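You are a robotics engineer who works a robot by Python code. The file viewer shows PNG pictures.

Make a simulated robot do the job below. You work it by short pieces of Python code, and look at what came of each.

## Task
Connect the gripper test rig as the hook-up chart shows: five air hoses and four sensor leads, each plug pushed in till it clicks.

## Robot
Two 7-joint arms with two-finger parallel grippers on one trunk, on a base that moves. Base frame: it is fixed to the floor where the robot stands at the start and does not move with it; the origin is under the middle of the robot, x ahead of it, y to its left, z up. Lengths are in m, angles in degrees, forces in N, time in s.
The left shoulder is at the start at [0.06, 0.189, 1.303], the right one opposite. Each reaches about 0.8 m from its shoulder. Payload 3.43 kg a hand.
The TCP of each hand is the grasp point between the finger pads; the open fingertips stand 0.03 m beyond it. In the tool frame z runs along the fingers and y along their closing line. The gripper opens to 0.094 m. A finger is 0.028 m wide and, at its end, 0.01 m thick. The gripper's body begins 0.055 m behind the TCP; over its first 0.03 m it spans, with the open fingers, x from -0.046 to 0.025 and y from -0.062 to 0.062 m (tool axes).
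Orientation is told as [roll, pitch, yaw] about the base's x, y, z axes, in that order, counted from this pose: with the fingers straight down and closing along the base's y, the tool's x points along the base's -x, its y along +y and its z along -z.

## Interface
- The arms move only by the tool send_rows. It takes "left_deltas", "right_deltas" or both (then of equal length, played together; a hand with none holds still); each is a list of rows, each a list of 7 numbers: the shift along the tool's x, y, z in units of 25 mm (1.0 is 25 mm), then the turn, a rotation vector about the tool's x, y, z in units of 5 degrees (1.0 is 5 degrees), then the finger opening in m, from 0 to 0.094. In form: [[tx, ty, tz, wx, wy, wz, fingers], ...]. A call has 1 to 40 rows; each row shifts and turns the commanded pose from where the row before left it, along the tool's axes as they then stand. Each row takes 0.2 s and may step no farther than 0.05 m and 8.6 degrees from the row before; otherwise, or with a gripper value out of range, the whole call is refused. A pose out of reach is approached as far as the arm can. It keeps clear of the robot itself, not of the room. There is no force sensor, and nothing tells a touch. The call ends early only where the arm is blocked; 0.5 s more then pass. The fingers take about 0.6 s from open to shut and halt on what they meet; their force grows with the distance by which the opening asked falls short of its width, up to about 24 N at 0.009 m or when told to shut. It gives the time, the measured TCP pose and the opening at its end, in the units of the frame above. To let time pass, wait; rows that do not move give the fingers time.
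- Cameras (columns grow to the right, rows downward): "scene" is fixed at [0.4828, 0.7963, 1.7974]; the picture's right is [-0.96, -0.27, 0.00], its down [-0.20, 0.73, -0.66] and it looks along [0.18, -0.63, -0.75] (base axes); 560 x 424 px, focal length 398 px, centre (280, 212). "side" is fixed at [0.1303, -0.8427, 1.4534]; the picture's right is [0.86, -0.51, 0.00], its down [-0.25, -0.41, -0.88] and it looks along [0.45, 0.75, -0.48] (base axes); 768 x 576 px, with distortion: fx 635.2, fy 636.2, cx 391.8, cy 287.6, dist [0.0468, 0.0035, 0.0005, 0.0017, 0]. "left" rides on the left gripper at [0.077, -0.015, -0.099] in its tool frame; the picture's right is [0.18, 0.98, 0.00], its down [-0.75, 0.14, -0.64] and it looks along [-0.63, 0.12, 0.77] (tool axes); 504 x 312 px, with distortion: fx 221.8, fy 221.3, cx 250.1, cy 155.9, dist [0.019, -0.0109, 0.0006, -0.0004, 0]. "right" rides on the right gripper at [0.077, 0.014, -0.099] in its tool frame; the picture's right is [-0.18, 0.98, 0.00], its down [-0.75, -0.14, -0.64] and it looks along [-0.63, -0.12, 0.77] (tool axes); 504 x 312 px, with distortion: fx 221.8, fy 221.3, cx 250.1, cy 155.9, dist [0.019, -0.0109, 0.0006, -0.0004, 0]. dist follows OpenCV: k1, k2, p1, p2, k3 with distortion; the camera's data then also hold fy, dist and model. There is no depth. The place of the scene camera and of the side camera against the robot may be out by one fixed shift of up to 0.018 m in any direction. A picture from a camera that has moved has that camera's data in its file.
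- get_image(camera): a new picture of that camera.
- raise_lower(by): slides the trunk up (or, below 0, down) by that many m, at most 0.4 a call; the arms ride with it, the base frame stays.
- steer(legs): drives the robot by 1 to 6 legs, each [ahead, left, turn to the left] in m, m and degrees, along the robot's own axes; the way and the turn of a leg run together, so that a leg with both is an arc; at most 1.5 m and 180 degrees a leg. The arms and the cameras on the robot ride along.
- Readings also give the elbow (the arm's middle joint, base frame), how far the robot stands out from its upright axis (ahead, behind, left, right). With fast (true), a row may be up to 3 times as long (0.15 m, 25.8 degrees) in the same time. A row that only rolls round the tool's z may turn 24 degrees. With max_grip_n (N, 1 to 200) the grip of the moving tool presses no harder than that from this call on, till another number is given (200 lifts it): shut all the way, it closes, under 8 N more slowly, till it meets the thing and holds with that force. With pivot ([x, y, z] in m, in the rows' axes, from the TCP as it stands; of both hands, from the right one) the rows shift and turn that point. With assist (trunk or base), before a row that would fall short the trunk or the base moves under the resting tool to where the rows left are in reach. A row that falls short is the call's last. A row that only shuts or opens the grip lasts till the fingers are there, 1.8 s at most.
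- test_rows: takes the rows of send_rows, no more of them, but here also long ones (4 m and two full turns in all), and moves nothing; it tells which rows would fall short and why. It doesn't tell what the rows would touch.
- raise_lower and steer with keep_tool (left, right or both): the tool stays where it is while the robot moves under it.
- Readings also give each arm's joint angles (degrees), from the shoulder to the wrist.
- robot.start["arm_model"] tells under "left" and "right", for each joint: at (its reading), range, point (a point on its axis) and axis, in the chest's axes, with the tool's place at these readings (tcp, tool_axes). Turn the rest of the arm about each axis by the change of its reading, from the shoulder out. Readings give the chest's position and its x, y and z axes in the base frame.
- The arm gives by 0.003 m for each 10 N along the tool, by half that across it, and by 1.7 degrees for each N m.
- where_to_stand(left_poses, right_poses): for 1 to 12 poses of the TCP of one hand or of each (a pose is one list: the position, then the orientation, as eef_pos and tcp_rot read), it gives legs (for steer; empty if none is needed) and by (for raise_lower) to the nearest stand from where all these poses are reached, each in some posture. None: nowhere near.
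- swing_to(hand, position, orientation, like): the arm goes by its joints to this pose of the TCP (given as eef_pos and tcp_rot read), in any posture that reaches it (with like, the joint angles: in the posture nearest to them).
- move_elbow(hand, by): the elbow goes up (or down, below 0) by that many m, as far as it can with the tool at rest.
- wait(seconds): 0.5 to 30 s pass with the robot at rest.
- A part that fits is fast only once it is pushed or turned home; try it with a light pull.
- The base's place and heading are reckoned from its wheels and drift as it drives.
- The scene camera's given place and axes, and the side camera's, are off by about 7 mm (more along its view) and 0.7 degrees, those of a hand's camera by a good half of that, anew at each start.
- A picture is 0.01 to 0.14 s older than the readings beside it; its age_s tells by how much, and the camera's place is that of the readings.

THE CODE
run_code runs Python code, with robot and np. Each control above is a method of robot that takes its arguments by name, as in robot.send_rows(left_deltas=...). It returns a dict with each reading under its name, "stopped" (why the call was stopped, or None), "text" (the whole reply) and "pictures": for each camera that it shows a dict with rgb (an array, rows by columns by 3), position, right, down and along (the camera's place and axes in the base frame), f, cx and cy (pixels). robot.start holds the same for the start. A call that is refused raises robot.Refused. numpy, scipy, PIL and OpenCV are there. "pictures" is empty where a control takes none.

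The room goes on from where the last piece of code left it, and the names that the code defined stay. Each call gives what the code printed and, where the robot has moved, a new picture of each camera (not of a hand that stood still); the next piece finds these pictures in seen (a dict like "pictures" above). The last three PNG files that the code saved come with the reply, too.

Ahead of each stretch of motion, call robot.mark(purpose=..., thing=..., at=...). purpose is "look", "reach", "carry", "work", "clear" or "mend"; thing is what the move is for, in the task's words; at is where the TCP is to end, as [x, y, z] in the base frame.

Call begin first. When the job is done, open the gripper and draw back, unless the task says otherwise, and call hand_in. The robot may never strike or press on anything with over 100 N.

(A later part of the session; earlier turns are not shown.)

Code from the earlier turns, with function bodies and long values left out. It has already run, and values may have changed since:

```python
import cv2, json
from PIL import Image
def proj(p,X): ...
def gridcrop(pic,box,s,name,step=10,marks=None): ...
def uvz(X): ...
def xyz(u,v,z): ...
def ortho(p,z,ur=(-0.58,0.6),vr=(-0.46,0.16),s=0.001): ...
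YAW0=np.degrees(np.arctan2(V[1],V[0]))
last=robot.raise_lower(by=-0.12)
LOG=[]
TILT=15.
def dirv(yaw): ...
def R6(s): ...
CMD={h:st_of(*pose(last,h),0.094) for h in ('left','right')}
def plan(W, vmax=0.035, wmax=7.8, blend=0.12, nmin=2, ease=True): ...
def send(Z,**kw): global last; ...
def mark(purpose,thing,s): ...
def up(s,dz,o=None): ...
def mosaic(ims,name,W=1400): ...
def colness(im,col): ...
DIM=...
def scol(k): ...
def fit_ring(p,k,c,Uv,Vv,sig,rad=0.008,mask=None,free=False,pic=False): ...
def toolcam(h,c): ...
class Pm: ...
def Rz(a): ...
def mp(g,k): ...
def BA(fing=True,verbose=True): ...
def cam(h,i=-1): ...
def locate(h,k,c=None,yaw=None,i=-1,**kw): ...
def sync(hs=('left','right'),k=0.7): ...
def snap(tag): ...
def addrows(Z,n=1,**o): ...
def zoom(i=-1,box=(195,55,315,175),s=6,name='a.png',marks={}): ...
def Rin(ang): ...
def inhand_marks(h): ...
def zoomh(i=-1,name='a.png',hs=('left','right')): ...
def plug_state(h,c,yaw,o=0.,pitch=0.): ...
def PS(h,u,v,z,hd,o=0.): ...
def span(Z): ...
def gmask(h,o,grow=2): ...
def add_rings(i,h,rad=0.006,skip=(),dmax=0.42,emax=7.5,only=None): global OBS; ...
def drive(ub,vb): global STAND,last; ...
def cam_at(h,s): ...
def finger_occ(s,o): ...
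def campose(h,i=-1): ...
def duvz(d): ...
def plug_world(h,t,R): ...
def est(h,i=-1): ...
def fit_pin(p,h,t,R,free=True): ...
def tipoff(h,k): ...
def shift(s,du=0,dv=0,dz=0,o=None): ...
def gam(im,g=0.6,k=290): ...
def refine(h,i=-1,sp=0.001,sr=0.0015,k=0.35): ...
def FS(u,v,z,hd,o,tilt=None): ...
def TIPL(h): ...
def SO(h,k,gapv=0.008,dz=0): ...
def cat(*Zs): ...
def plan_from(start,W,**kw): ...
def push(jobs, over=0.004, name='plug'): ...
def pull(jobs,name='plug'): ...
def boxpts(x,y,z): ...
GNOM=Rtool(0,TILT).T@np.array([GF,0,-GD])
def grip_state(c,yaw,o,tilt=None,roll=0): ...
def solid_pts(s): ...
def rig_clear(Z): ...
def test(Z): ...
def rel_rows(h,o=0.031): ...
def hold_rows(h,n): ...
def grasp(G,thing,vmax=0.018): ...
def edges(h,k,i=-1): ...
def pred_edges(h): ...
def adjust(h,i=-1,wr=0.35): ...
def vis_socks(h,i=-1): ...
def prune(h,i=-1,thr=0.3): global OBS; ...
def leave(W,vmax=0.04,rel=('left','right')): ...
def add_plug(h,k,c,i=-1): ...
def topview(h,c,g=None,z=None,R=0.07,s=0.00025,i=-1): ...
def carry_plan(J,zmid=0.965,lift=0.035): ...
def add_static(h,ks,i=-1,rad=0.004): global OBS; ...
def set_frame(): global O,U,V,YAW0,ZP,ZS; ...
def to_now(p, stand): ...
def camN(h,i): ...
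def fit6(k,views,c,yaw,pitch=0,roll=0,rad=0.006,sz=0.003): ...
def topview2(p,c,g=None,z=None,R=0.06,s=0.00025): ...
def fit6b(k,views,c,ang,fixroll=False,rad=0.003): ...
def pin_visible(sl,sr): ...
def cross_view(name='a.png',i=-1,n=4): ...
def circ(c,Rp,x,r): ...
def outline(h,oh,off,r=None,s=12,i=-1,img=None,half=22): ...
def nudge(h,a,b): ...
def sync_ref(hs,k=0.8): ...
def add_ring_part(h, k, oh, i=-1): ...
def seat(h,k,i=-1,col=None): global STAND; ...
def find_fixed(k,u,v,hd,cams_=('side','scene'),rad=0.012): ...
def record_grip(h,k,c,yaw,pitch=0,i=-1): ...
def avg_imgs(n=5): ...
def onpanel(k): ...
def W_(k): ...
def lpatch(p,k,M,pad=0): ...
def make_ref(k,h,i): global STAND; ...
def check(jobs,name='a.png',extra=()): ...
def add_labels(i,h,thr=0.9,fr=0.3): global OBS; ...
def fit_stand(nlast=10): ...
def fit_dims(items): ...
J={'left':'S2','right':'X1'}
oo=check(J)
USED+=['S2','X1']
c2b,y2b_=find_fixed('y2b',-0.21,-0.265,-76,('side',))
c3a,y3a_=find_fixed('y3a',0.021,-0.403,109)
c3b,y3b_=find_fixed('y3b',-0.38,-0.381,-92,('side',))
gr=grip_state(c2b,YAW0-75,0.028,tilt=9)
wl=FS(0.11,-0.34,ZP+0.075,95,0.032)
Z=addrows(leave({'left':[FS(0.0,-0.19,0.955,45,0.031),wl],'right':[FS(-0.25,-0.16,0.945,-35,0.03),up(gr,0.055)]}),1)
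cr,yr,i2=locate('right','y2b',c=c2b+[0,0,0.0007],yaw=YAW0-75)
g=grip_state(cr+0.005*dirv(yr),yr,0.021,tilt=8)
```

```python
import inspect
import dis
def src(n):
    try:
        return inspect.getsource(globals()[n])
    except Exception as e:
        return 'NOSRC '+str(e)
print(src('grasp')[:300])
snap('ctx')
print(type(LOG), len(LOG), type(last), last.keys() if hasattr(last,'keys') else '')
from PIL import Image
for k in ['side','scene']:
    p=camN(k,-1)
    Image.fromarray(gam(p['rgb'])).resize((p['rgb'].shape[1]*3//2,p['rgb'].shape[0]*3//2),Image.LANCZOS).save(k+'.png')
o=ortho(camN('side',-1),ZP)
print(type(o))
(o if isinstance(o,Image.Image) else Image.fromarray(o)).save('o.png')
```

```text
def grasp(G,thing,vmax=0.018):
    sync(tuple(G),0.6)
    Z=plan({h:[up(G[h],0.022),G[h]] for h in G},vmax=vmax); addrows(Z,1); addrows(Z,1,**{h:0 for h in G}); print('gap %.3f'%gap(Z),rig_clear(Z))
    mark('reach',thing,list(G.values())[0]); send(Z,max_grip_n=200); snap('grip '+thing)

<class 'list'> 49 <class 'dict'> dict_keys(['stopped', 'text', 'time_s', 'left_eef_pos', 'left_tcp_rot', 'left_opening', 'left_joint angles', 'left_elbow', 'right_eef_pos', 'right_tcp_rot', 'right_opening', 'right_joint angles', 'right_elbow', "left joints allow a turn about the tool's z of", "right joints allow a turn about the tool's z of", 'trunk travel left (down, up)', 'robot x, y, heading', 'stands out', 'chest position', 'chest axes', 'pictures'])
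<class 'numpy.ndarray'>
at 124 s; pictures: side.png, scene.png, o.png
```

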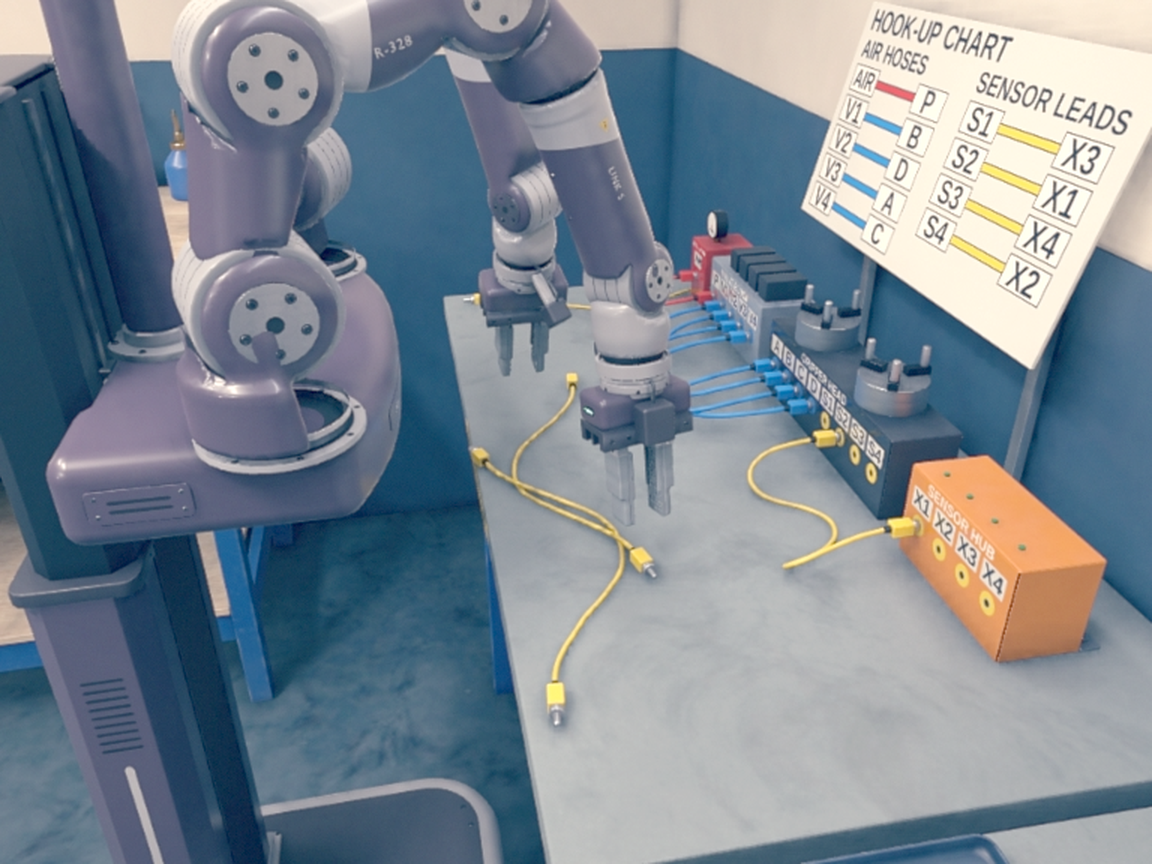

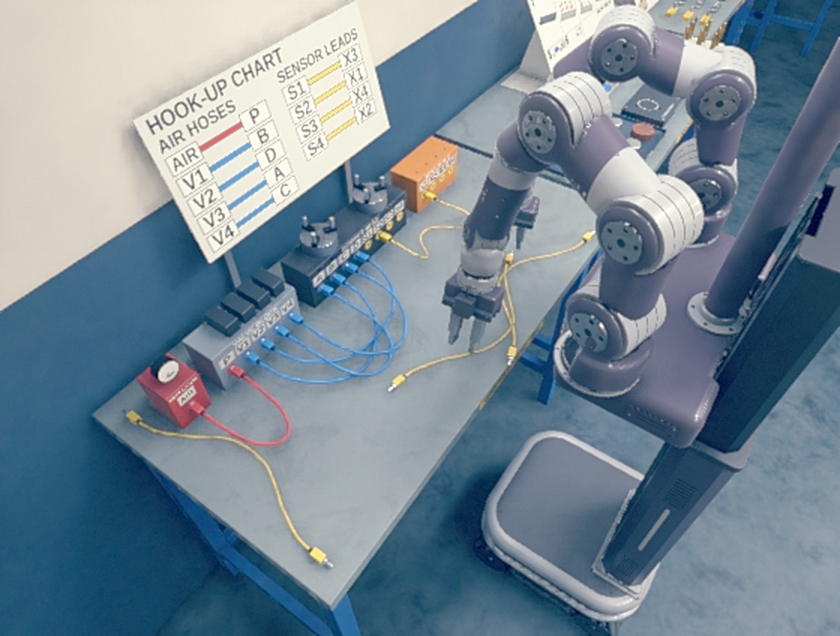

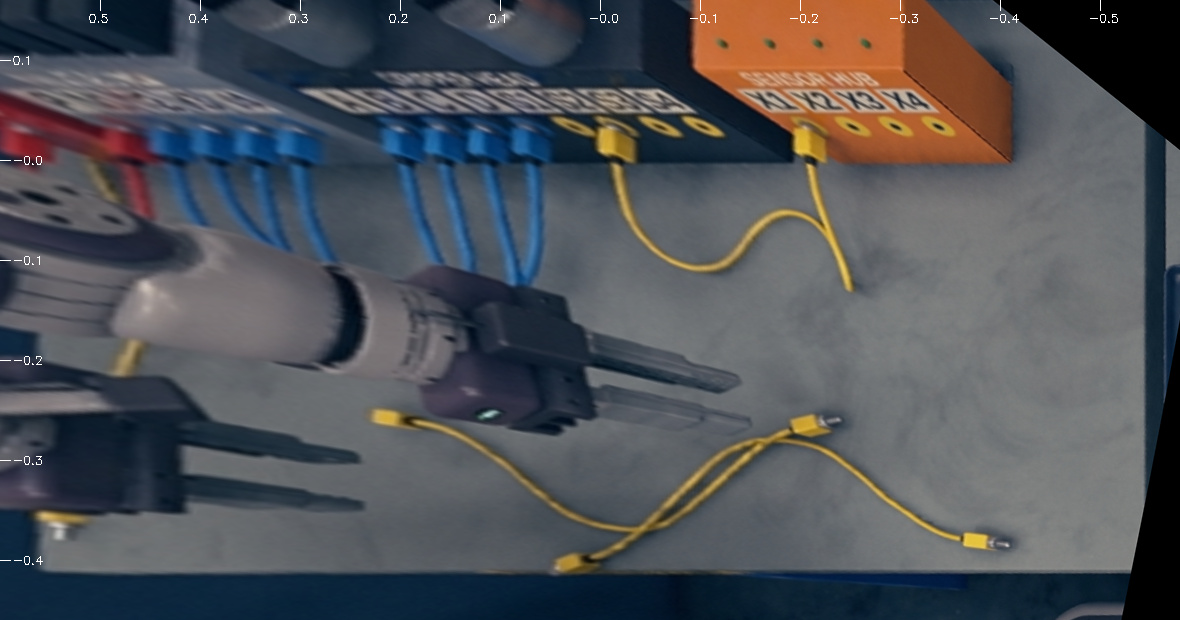

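```python
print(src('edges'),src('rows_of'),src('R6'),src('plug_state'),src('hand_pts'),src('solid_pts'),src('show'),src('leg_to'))
print(DIM,GNOM,TILT)
g1=grip_state(cr+0.009*dirv(yr)+[0,0,0.002],yr,0.021,tilt=8)
g2=grip_state(cr+0.005*dirv(yr)+[0,0,0.003],yr,0.021,tilt=8)
mosaic([topview('right',cr,g1,z=ZP-0.002),topview('right',cr,g2,z=ZP-0.002)],'a.png',1200)
for g_ in (g1,g2):
    for x in (-.014,0,.014):
        print(x,(uvz(g_[:3]+R6(g_)@[x,0,0.03])-[0,0,ZP-0.0065]).round(4))
```

```text
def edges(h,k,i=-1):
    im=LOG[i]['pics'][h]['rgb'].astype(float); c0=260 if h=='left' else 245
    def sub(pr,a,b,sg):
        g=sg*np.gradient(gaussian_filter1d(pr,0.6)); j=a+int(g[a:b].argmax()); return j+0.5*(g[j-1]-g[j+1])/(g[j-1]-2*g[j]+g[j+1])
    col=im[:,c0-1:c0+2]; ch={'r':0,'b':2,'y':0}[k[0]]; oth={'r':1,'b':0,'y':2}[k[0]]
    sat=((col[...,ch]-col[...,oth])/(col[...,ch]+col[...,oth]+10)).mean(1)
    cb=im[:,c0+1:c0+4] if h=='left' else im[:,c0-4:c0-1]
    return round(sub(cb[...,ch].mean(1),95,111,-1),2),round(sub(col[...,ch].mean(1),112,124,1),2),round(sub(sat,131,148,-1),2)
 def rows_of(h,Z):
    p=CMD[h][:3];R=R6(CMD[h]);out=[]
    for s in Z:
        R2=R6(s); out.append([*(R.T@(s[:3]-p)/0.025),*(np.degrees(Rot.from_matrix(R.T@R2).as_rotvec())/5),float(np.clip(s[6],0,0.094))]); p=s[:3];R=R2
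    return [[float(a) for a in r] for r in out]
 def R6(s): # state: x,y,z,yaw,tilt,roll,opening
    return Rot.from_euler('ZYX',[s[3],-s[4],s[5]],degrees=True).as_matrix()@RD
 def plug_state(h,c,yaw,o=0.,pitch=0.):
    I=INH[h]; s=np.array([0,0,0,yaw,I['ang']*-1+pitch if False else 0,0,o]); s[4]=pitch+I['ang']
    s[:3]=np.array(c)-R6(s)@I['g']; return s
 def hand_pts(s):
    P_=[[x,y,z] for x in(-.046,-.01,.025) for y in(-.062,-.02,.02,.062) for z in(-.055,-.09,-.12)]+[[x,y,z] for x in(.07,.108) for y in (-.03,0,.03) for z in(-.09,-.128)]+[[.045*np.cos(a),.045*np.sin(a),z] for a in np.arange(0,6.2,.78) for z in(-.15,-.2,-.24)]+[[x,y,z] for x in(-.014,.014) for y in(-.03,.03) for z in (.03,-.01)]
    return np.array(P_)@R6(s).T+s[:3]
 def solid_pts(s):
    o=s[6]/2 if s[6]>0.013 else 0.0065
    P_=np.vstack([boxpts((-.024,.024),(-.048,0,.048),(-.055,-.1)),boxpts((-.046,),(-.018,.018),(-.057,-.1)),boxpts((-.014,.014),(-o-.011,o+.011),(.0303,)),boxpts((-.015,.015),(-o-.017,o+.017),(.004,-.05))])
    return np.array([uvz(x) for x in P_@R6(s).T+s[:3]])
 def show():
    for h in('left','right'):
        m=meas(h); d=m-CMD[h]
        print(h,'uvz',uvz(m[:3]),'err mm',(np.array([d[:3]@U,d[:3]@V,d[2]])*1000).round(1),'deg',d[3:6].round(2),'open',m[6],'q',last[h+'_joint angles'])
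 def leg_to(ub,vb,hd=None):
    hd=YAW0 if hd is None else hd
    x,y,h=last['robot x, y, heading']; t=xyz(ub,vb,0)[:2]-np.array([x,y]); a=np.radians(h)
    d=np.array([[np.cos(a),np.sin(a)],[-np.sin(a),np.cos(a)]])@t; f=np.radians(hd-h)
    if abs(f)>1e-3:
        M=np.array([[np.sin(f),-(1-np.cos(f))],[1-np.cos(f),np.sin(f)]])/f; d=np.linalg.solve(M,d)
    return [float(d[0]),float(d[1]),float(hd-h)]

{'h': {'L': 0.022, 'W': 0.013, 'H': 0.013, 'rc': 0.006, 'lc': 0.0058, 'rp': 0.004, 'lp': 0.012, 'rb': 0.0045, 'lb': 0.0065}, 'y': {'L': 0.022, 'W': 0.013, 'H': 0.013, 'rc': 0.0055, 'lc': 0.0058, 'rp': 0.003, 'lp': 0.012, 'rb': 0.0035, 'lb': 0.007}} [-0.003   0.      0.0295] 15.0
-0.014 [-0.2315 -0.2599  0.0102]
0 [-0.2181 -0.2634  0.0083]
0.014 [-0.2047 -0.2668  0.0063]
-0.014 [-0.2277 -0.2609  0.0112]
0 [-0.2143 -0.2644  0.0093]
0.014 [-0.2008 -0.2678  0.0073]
at 124 s; pictures: a.png
```

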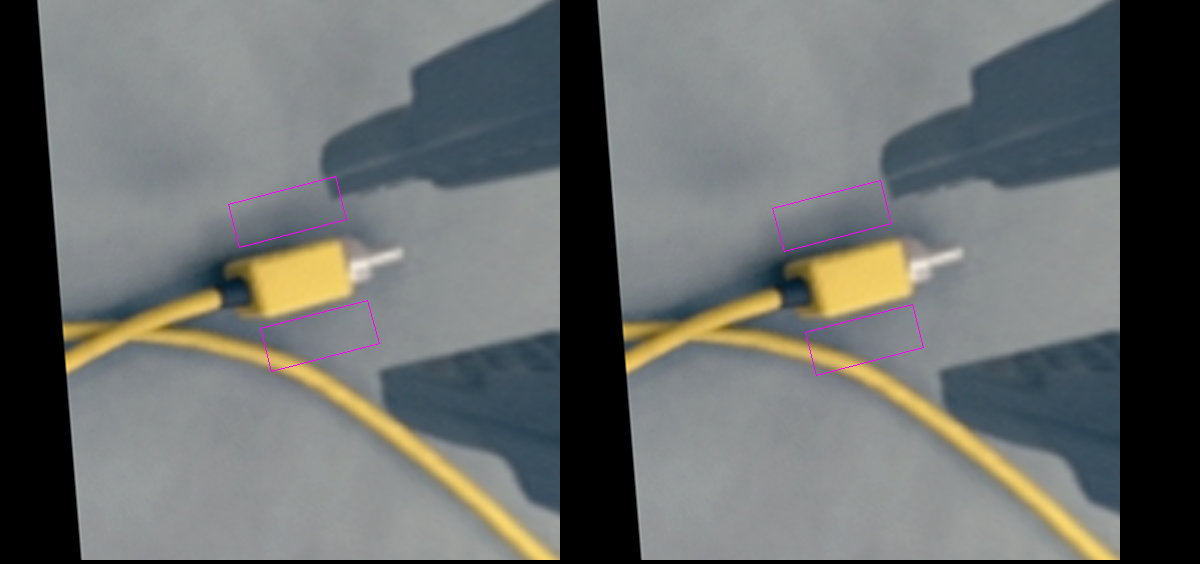

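```python
g=grip_state(cr+0.009*dirv(yr)+[0,0,0.0012],yr,0.021,tilt=8)
grasp({'right':g},'sensor lead twisted round its neighbour')
print(last['right_opening'])
record_grip('right','y2b',cr,yr)
p=LOG[-1]['pics']
mosaic([cv2.resize(gam(p['right']['rgb']),None,fx=2,fy=2,interpolation=cv2.INTER_CUBIC)],'a.png',1100)
```

```text
gap 0.051 {'right': (0.2139, 0.0052)}
left uvz [ 0.0981 -0.3397  0.9682] err mm [-1.4 -0.6  0.4] deg [0.04 0.1  0.2 ] open 0.0312 q [-15.6, -1.1, 52.9, 112.1, -34.3, 25.5, 142.8]
right uvz [-0.2155 -0.2646  0.8962] err mm [-1.4 -0.2  0.4] deg [ 0.   0.1 -0.1] open 0.0132 q [-14.2, 16.4, 57.5, 90.1, -27.6, 17.8, 116.2]
0.0132
right y2b plug in tool mm [ 5.9 -0.  29.4] axis angle 8.08 yaw off 0.1 est-cmd [ 0.4  0.1 -0.1]
at 126 s; pictures: scene, right, side, a.png
```

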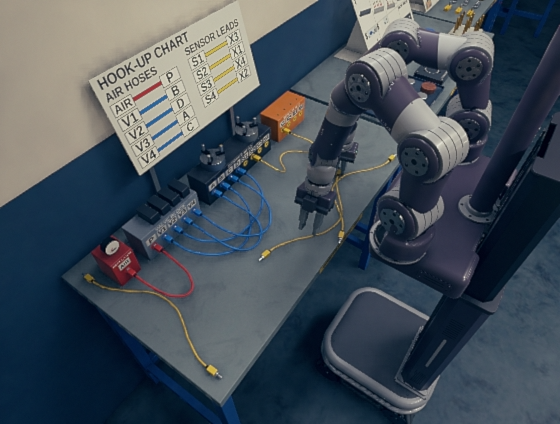

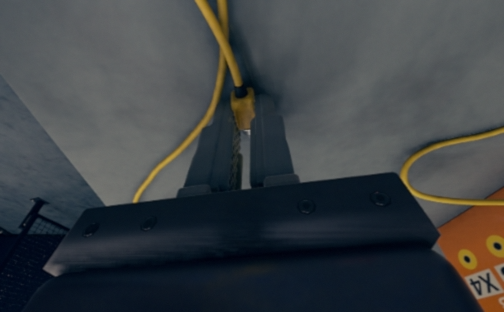

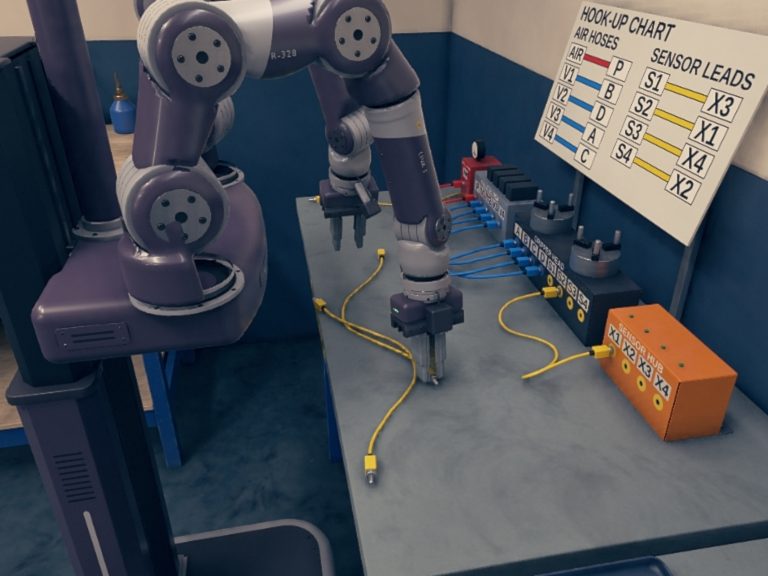

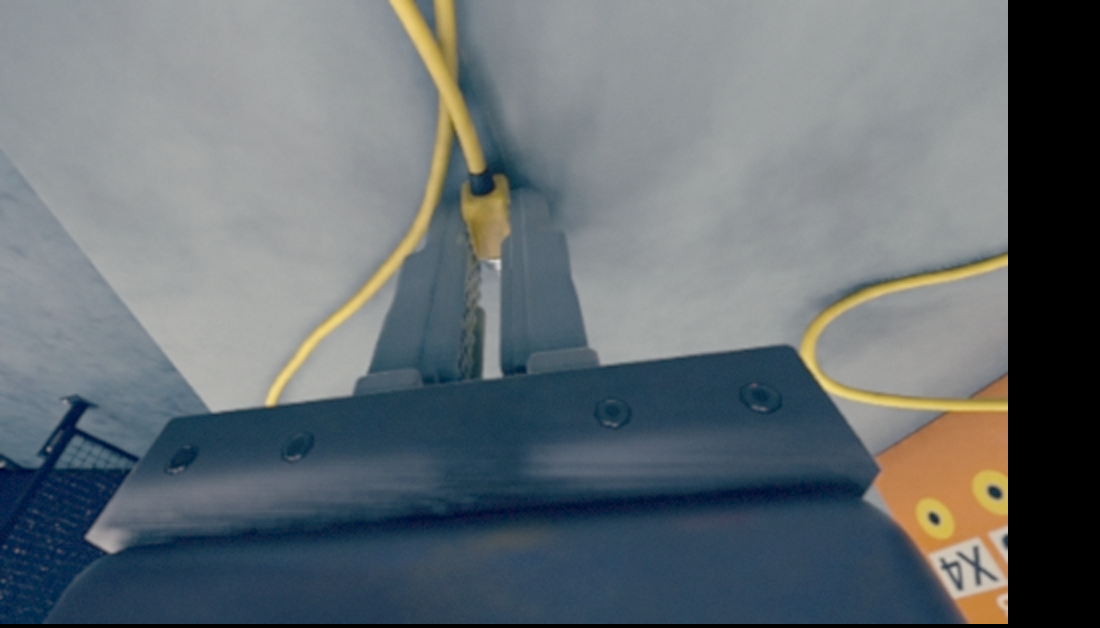

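```python
h='right'
Wp={h:[shift(CMD[h],0,-0.004,0.022),PS(h,-0.226,-0.315,ZP+0.034,-83),PS(h,-0.232,-0.358,ZP+0.02,-90),PS(h,-0.232,-0.360,ZP+0.0012,-90)]}
Z=plan(Wp,vmax=0.03); addrows(Z,1); test(Z)
```

```text
rows 7 gap 0.065 rig/table {'right': (0.2168, 0.0056)} every row is in reach
at 126 s; pictures: scene, side
```

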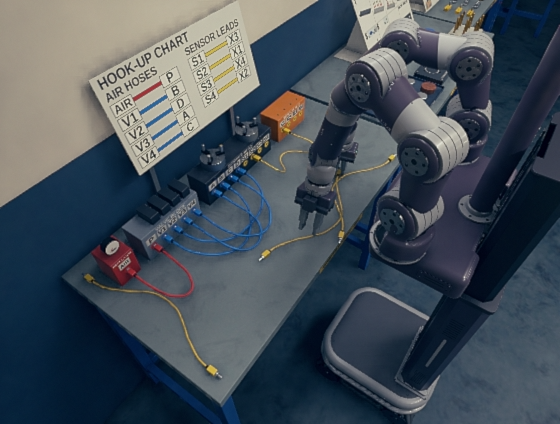

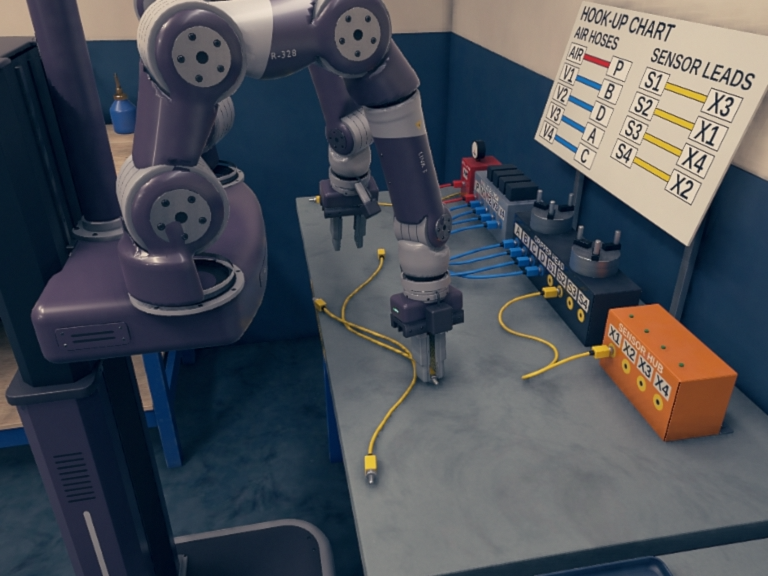

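```python
mark('carry','sensor lead plug, over its neighbour to undo the twist',Z['right'][-1]); send(Z); snap('untwist')
o=ortho(camN('side',-1),ZP); Image.fromarray(o).save('o.png')
```

```text
left uvz [ 0.098  -0.3402  0.9684] err mm [-1.5 -1.1  0.6] deg [ 0.04 -0.    0.1 ] open 0.0312 q [-15.6, -1.0, 52.9, 112.1, -34.3, 25.5, 142.8]
right uvz [-0.2357 -0.3619  0.896 ] err mm [-2.  -1.9 -0.3] deg [0.04 0.12 0.  ] open 0.0132 q [-15.1, -5.8, 77.6, 99.2, -35.7, 13.6, 140.3]
at 127 s; pictures: scene, right, side, o.png
```

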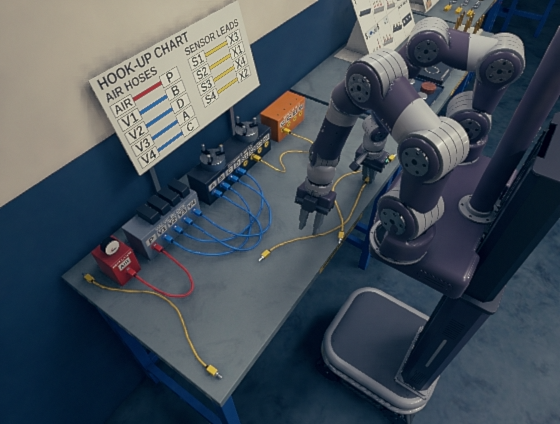

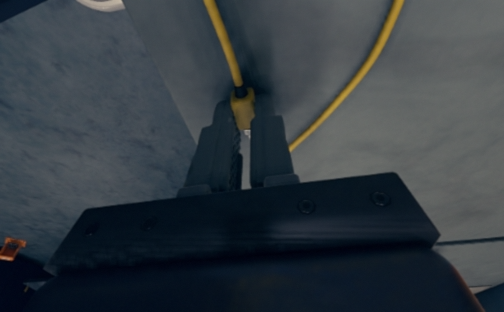

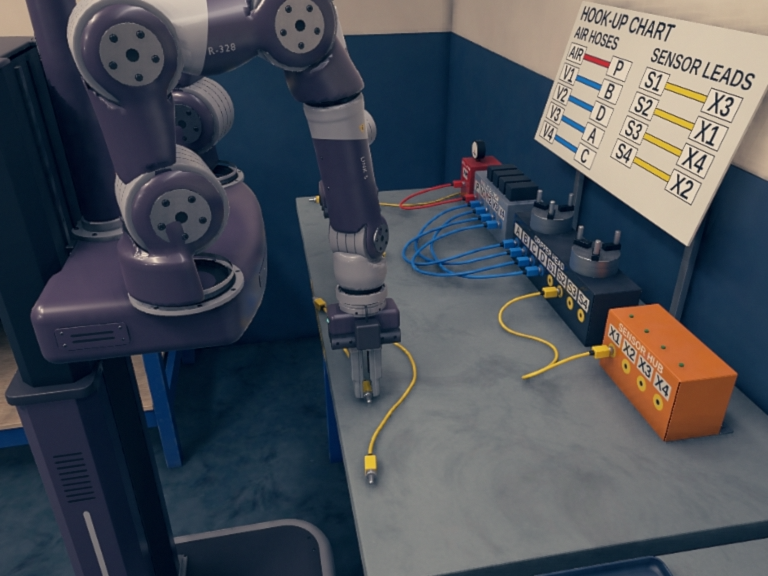

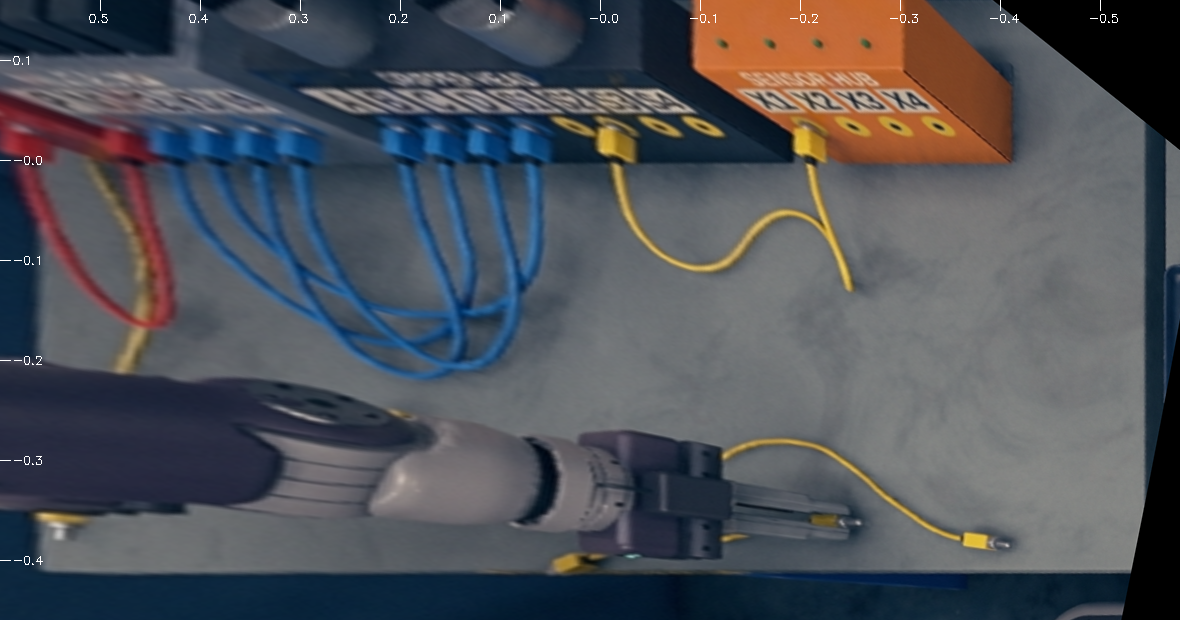

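```python
print(uvz(c3a),uvz(c3b))
c3b_,y3b_=find_fixed('y3b',-0.378,-0.381,-95,cams_=('side',))
Wp={'right':[shift(CMD['right'],-0.01,0,0.045,0.031),FS(-0.381,-0.381,ZP+0.058,-96,0.031)],
    'left':[FS(0.085,-0.36,ZP+0.07,98,0.031),FS(0.0214,-0.404,ZP+0.058,106,0.031)]}
Z0={'right':np.array([shift(CMD['right'],o=0.028),shift(CMD['right'],0,0,0.016,0.031)]),'left':hold_rows('left',2)}
Z=cat(Z0,plan_from({h:Z0[h][-1] for h in Z0},Wp,vmax=0.038)); addrows(Z,1); test(Z)
```

```text
[ 0.0214 -0.4038  0.8651] [-0.3811 -0.3813  0.8651]
y3b side [-0.3816 -0.3808  0.8651] -96 9.5
rows 9 gap 0.062 rig/table {'right': (0.312, 0.0056), 'left': (0.2937, 0.0593)} every row is in reach
at 128 s; pictures: scene, side
```

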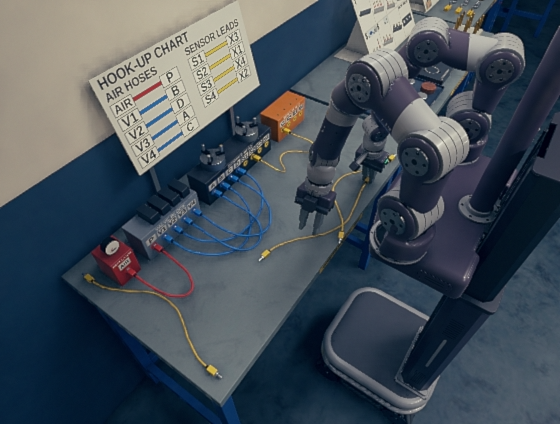

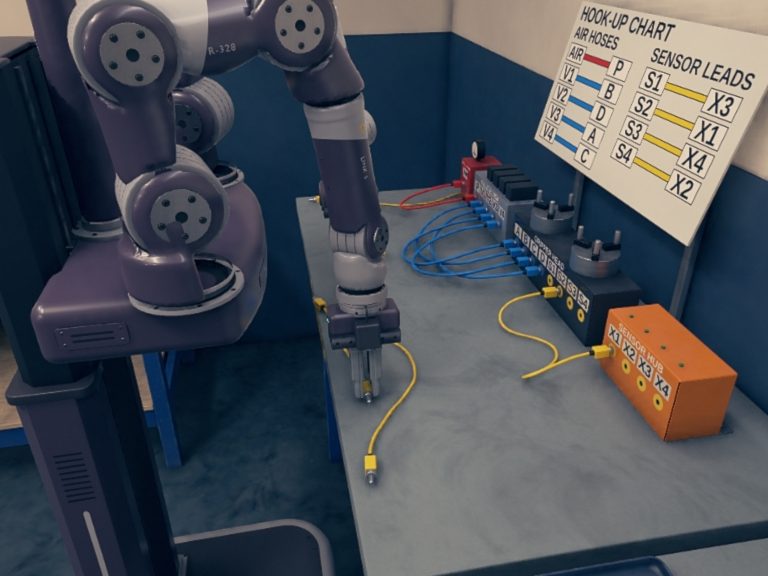

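```python
mark('reach','sensor lead for S1-X3',Z['right'][-1]); send(Z,max_grip_n=200); snap('over y3')
cl,yl,i1=locate('left','y3a',c=c3a,yaw=YAW0+106)
cr,yr,i2=locate('right','y3b',c=c3b_,yaw=YAW0-96)
gl=grip_state(cl,yl,0.027); gr=grip_state(cr,yr,0.027)
mosaic([i1,i2,topview('left',cl,gl),topview('right',cr,gr)],'a.png',1200)
```

```text
left uvz [ 0.011  -0.4015  0.9525] err mm [-0.3 -0.4  1.7] deg [-0.16 -0.2  -0.2 ] open 0.0312 q [-38.9, -0.9, 56.6, 111.2, -19.7, 26.5, 163.3]
right uvz [-0.3727 -0.3811  0.9505] err mm [-2.1 -1.2 -0.3] deg [ 0.34 -0.   -0.2 ] open 0.0309 q [15.3, -18.2, 73.5, 108.7, -48.4, 20.0, 126.8]
left y3a [ 0.0207 -0.4036  0.8651] head 108.2 rms 4.7
right y3b [-0.3807 -0.3803  0.8651] head -99.7 rms 8.3
at 130 s; pictures: scene, right, left, side, a.png
```

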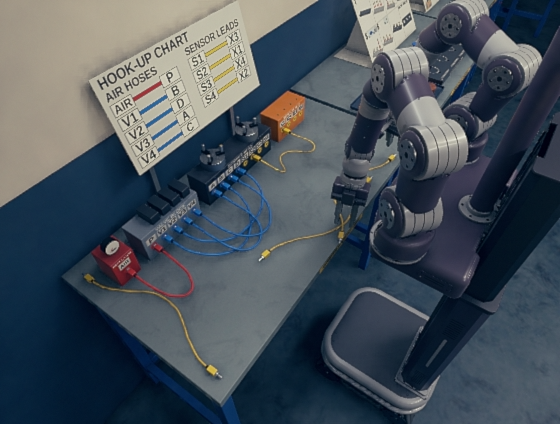

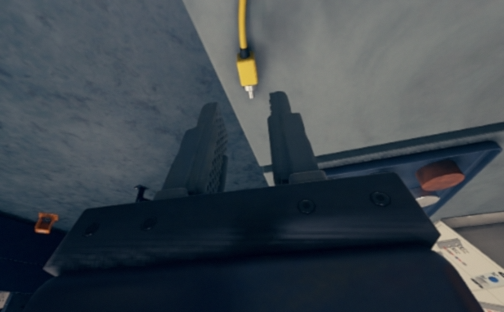

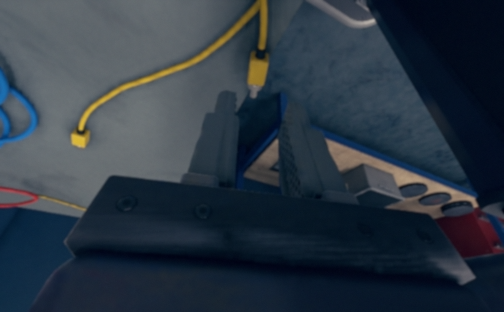

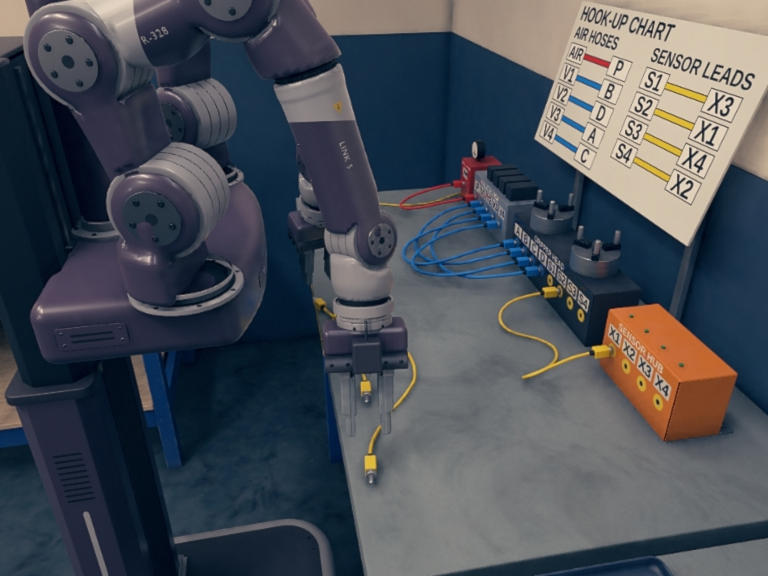

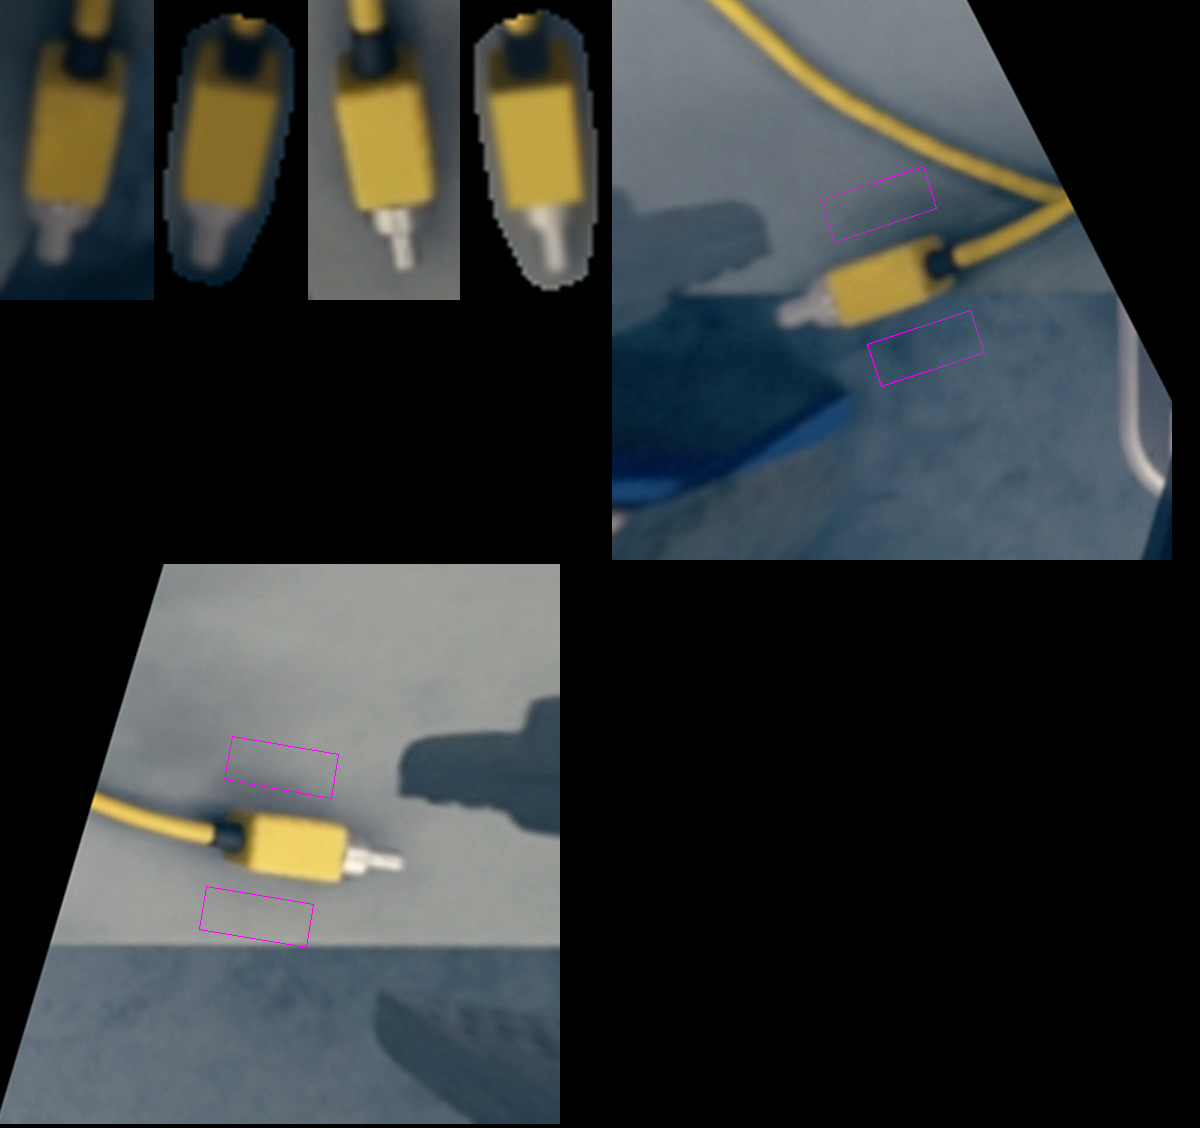

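```python
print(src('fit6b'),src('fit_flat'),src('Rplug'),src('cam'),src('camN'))
p=camN('side',-1); m=proj(p,cl[None])[0]; print(m)
a=gridcrop(gam(p['rgb']),(int(m[0])-25,int(m[1])-25,int(m[0])+25,int(m[1])+25),10,None,10)
p=camN('scene',-1); m=proj(p,cl[None])[0]; print(m)
b=gridcrop(gam(p['rgb']),(int(m[0])-25,int(m[1])-25,int(m[0])+25,int(m[1])+25),10,None,10)
c_=gridcrop(gam(LOG[-1]['pics']['left']['rgb']),(230,40,290,105),9,None,10)
mosaic([a,b,c_],'a.png',1600)
```

```text
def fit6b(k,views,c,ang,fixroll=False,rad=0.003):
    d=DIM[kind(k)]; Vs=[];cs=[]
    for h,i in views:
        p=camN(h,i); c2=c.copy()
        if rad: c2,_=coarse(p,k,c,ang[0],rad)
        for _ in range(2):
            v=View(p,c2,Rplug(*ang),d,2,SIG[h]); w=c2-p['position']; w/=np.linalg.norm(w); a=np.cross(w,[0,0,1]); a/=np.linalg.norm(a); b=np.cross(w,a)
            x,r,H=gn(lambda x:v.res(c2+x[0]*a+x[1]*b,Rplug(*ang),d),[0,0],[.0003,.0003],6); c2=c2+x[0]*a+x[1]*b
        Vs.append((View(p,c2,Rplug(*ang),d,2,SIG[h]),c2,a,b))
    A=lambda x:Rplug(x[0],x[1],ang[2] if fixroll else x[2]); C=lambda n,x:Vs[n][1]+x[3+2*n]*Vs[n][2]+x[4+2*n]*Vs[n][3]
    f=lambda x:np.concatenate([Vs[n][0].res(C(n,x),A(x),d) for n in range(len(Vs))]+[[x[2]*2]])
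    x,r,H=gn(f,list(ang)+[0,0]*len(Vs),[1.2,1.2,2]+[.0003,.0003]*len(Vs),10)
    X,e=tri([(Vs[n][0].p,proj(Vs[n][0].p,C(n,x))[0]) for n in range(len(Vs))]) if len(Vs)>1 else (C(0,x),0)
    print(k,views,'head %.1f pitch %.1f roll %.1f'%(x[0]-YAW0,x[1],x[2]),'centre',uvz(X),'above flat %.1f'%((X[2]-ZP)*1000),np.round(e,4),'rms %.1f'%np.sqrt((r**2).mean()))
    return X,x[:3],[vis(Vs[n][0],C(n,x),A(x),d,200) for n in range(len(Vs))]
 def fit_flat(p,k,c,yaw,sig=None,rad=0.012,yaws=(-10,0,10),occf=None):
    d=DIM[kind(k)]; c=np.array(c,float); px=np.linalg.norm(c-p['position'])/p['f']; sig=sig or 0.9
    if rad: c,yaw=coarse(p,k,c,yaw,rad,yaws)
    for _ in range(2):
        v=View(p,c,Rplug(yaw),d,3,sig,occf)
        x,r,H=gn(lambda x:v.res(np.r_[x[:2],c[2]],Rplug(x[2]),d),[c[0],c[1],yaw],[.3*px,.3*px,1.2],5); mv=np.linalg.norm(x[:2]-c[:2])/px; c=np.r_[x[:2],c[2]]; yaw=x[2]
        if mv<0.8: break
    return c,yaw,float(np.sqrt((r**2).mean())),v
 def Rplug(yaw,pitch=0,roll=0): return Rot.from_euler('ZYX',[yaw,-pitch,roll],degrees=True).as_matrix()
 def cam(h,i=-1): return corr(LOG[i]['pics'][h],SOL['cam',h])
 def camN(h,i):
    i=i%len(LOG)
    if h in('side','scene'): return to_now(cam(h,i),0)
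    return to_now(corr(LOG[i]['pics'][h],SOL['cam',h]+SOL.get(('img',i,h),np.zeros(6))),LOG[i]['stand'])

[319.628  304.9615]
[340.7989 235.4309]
at 130 s; pictures: a.png
```

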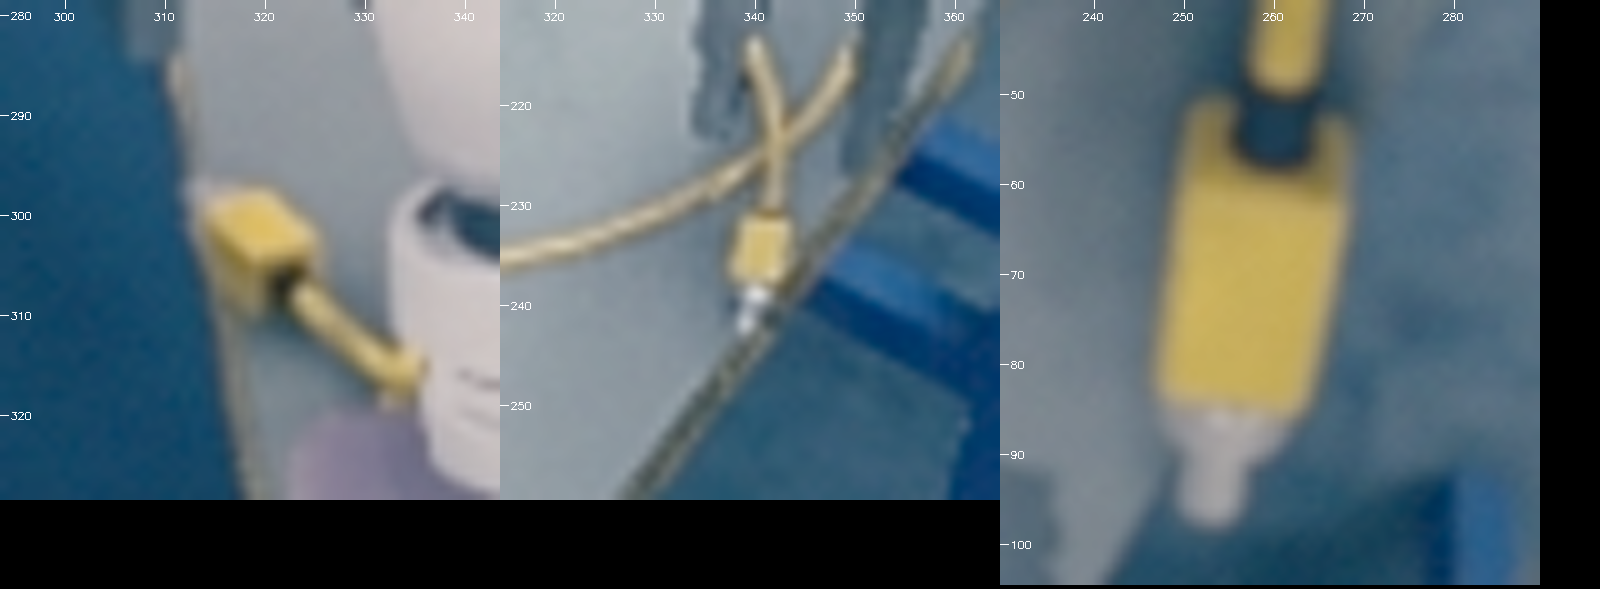

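```python
ims=[]
for vs in ([('left',-1),('side',-1)],[('left',-1),('side',-1),('scene',-1)],[('left',-1),('scene',-1)]):
    X,ang,iv=fit6b('y3a',vs,cl,[yl,0,0]); ims+=iv
X,ang,iv=fit6b('y3b',[('right',-1),('side',-1)],cr,[YAW0-97,0,0]); ims+=iv
mosaic(ims,'a.png',1400)
```

```text
y3a [('left', -1), ('side', -1)] head 107.6 pitch -1.2 roll -2.2 centre [ 0.0195 -0.4032  0.8674] above flat 2.2 [0.0004 0.0004] rms 5.6
y3a [('left', -1), ('side', -1), ('scene', -1)] head 107.9 pitch -1.4 roll -1.0 centre [ 0.0207 -0.4028  0.8663] above flat 1.2 [0.0009 0.0009 0.0013] rms 6.3
y3a [('left', -1), ('scene', -1)] head 108.5 pitch -1.5 roll -0.7 centre [ 0.0205 -0.4025  0.8657] above flat 0.6 [0.001 0.001] rms 5.3
y3b [('right', -1), ('side', -1)] head -97.0 pitch 0.0 roll 0.0 centre [-0.3811 -0.3806  0.8645] above flat -0.7 [0.0003 0.0003] rms 9.3
at 130 s; pictures: a.png
```

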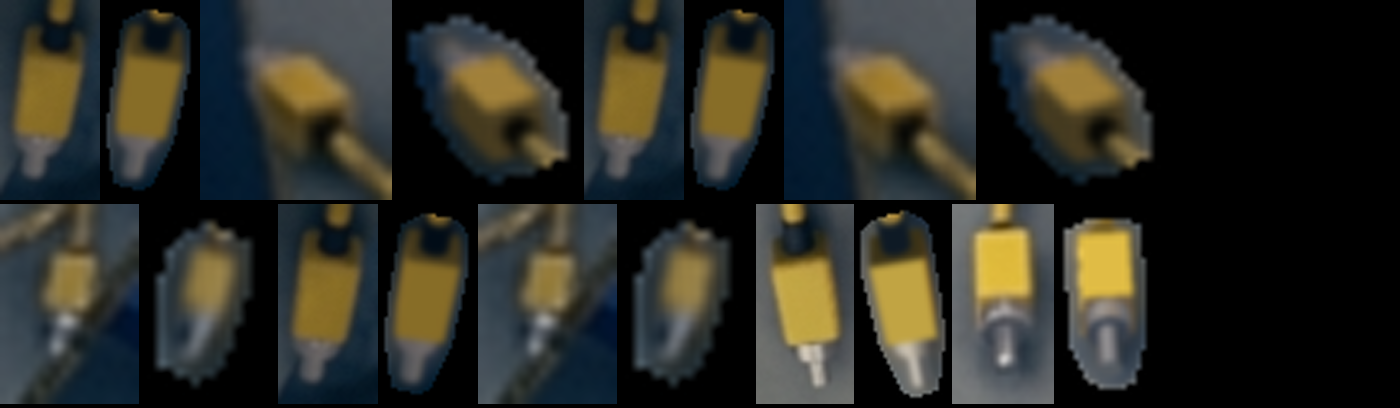

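```python
cl=xyz(0.0205,-0.4033,ZP); yl=YAW0+108; yr=YAW0-97.5
gl=grip_state(cl,yl,0.024); gr=grip_state(cr,yr,0.027)
grasp({'left':gl,'right':gr},'sensor lead plugs for S1-X3')
record_grip('left','y3a',cl,yl); record_grip('right','y3b',cr,yr)
for h in('left','right'): adjust(h)
zoomh()
```

```text
gap 0.101 {'left': (0.3403, 0.0013), 'right': (0.326, 0.0013)}
left uvz [ 0.01   -0.3999  0.8934] err mm [-0.5  0.2  0.6] deg [0.04 0.3  0.2 ] open 0.0129 q [-38.4, 8.2, 64.0, 101.7, -24.5, 20.5, 170.2]
right uvz [-0.3711 -0.379   0.893 ] err mm [-0.8 -0.1  0.2] deg [ 0.14 -0.1   0.2 ] open 0.0132 q [14.7, -10.5, 83.5, 98.1, -66.0, 16.2, 147.7]
left y3a plug in tool mm [-2.5 -0.  29.9] axis angle 15.4 yaw off -0.0 est-cmd [0.3 0.  0.9]
right y3b plug in tool mm [-2.6  0.2 29.7] axis angle 14.97 yaw off -0.1 est-cmd [-0.6 -0.8  0.6]
left edges [106.17, 121.47, 143.24] rear/front shift 1.52 2.96 adjust mm 2.22 [-5.2  0.  28.3]
right edges [103.87, 118.55, 141.2] rear/front shift 1.94 2.20 adjust mm 0.72 [-3.5  0.  29.2]
at 132 s; pictures: scene, right, left, side, a.png
```

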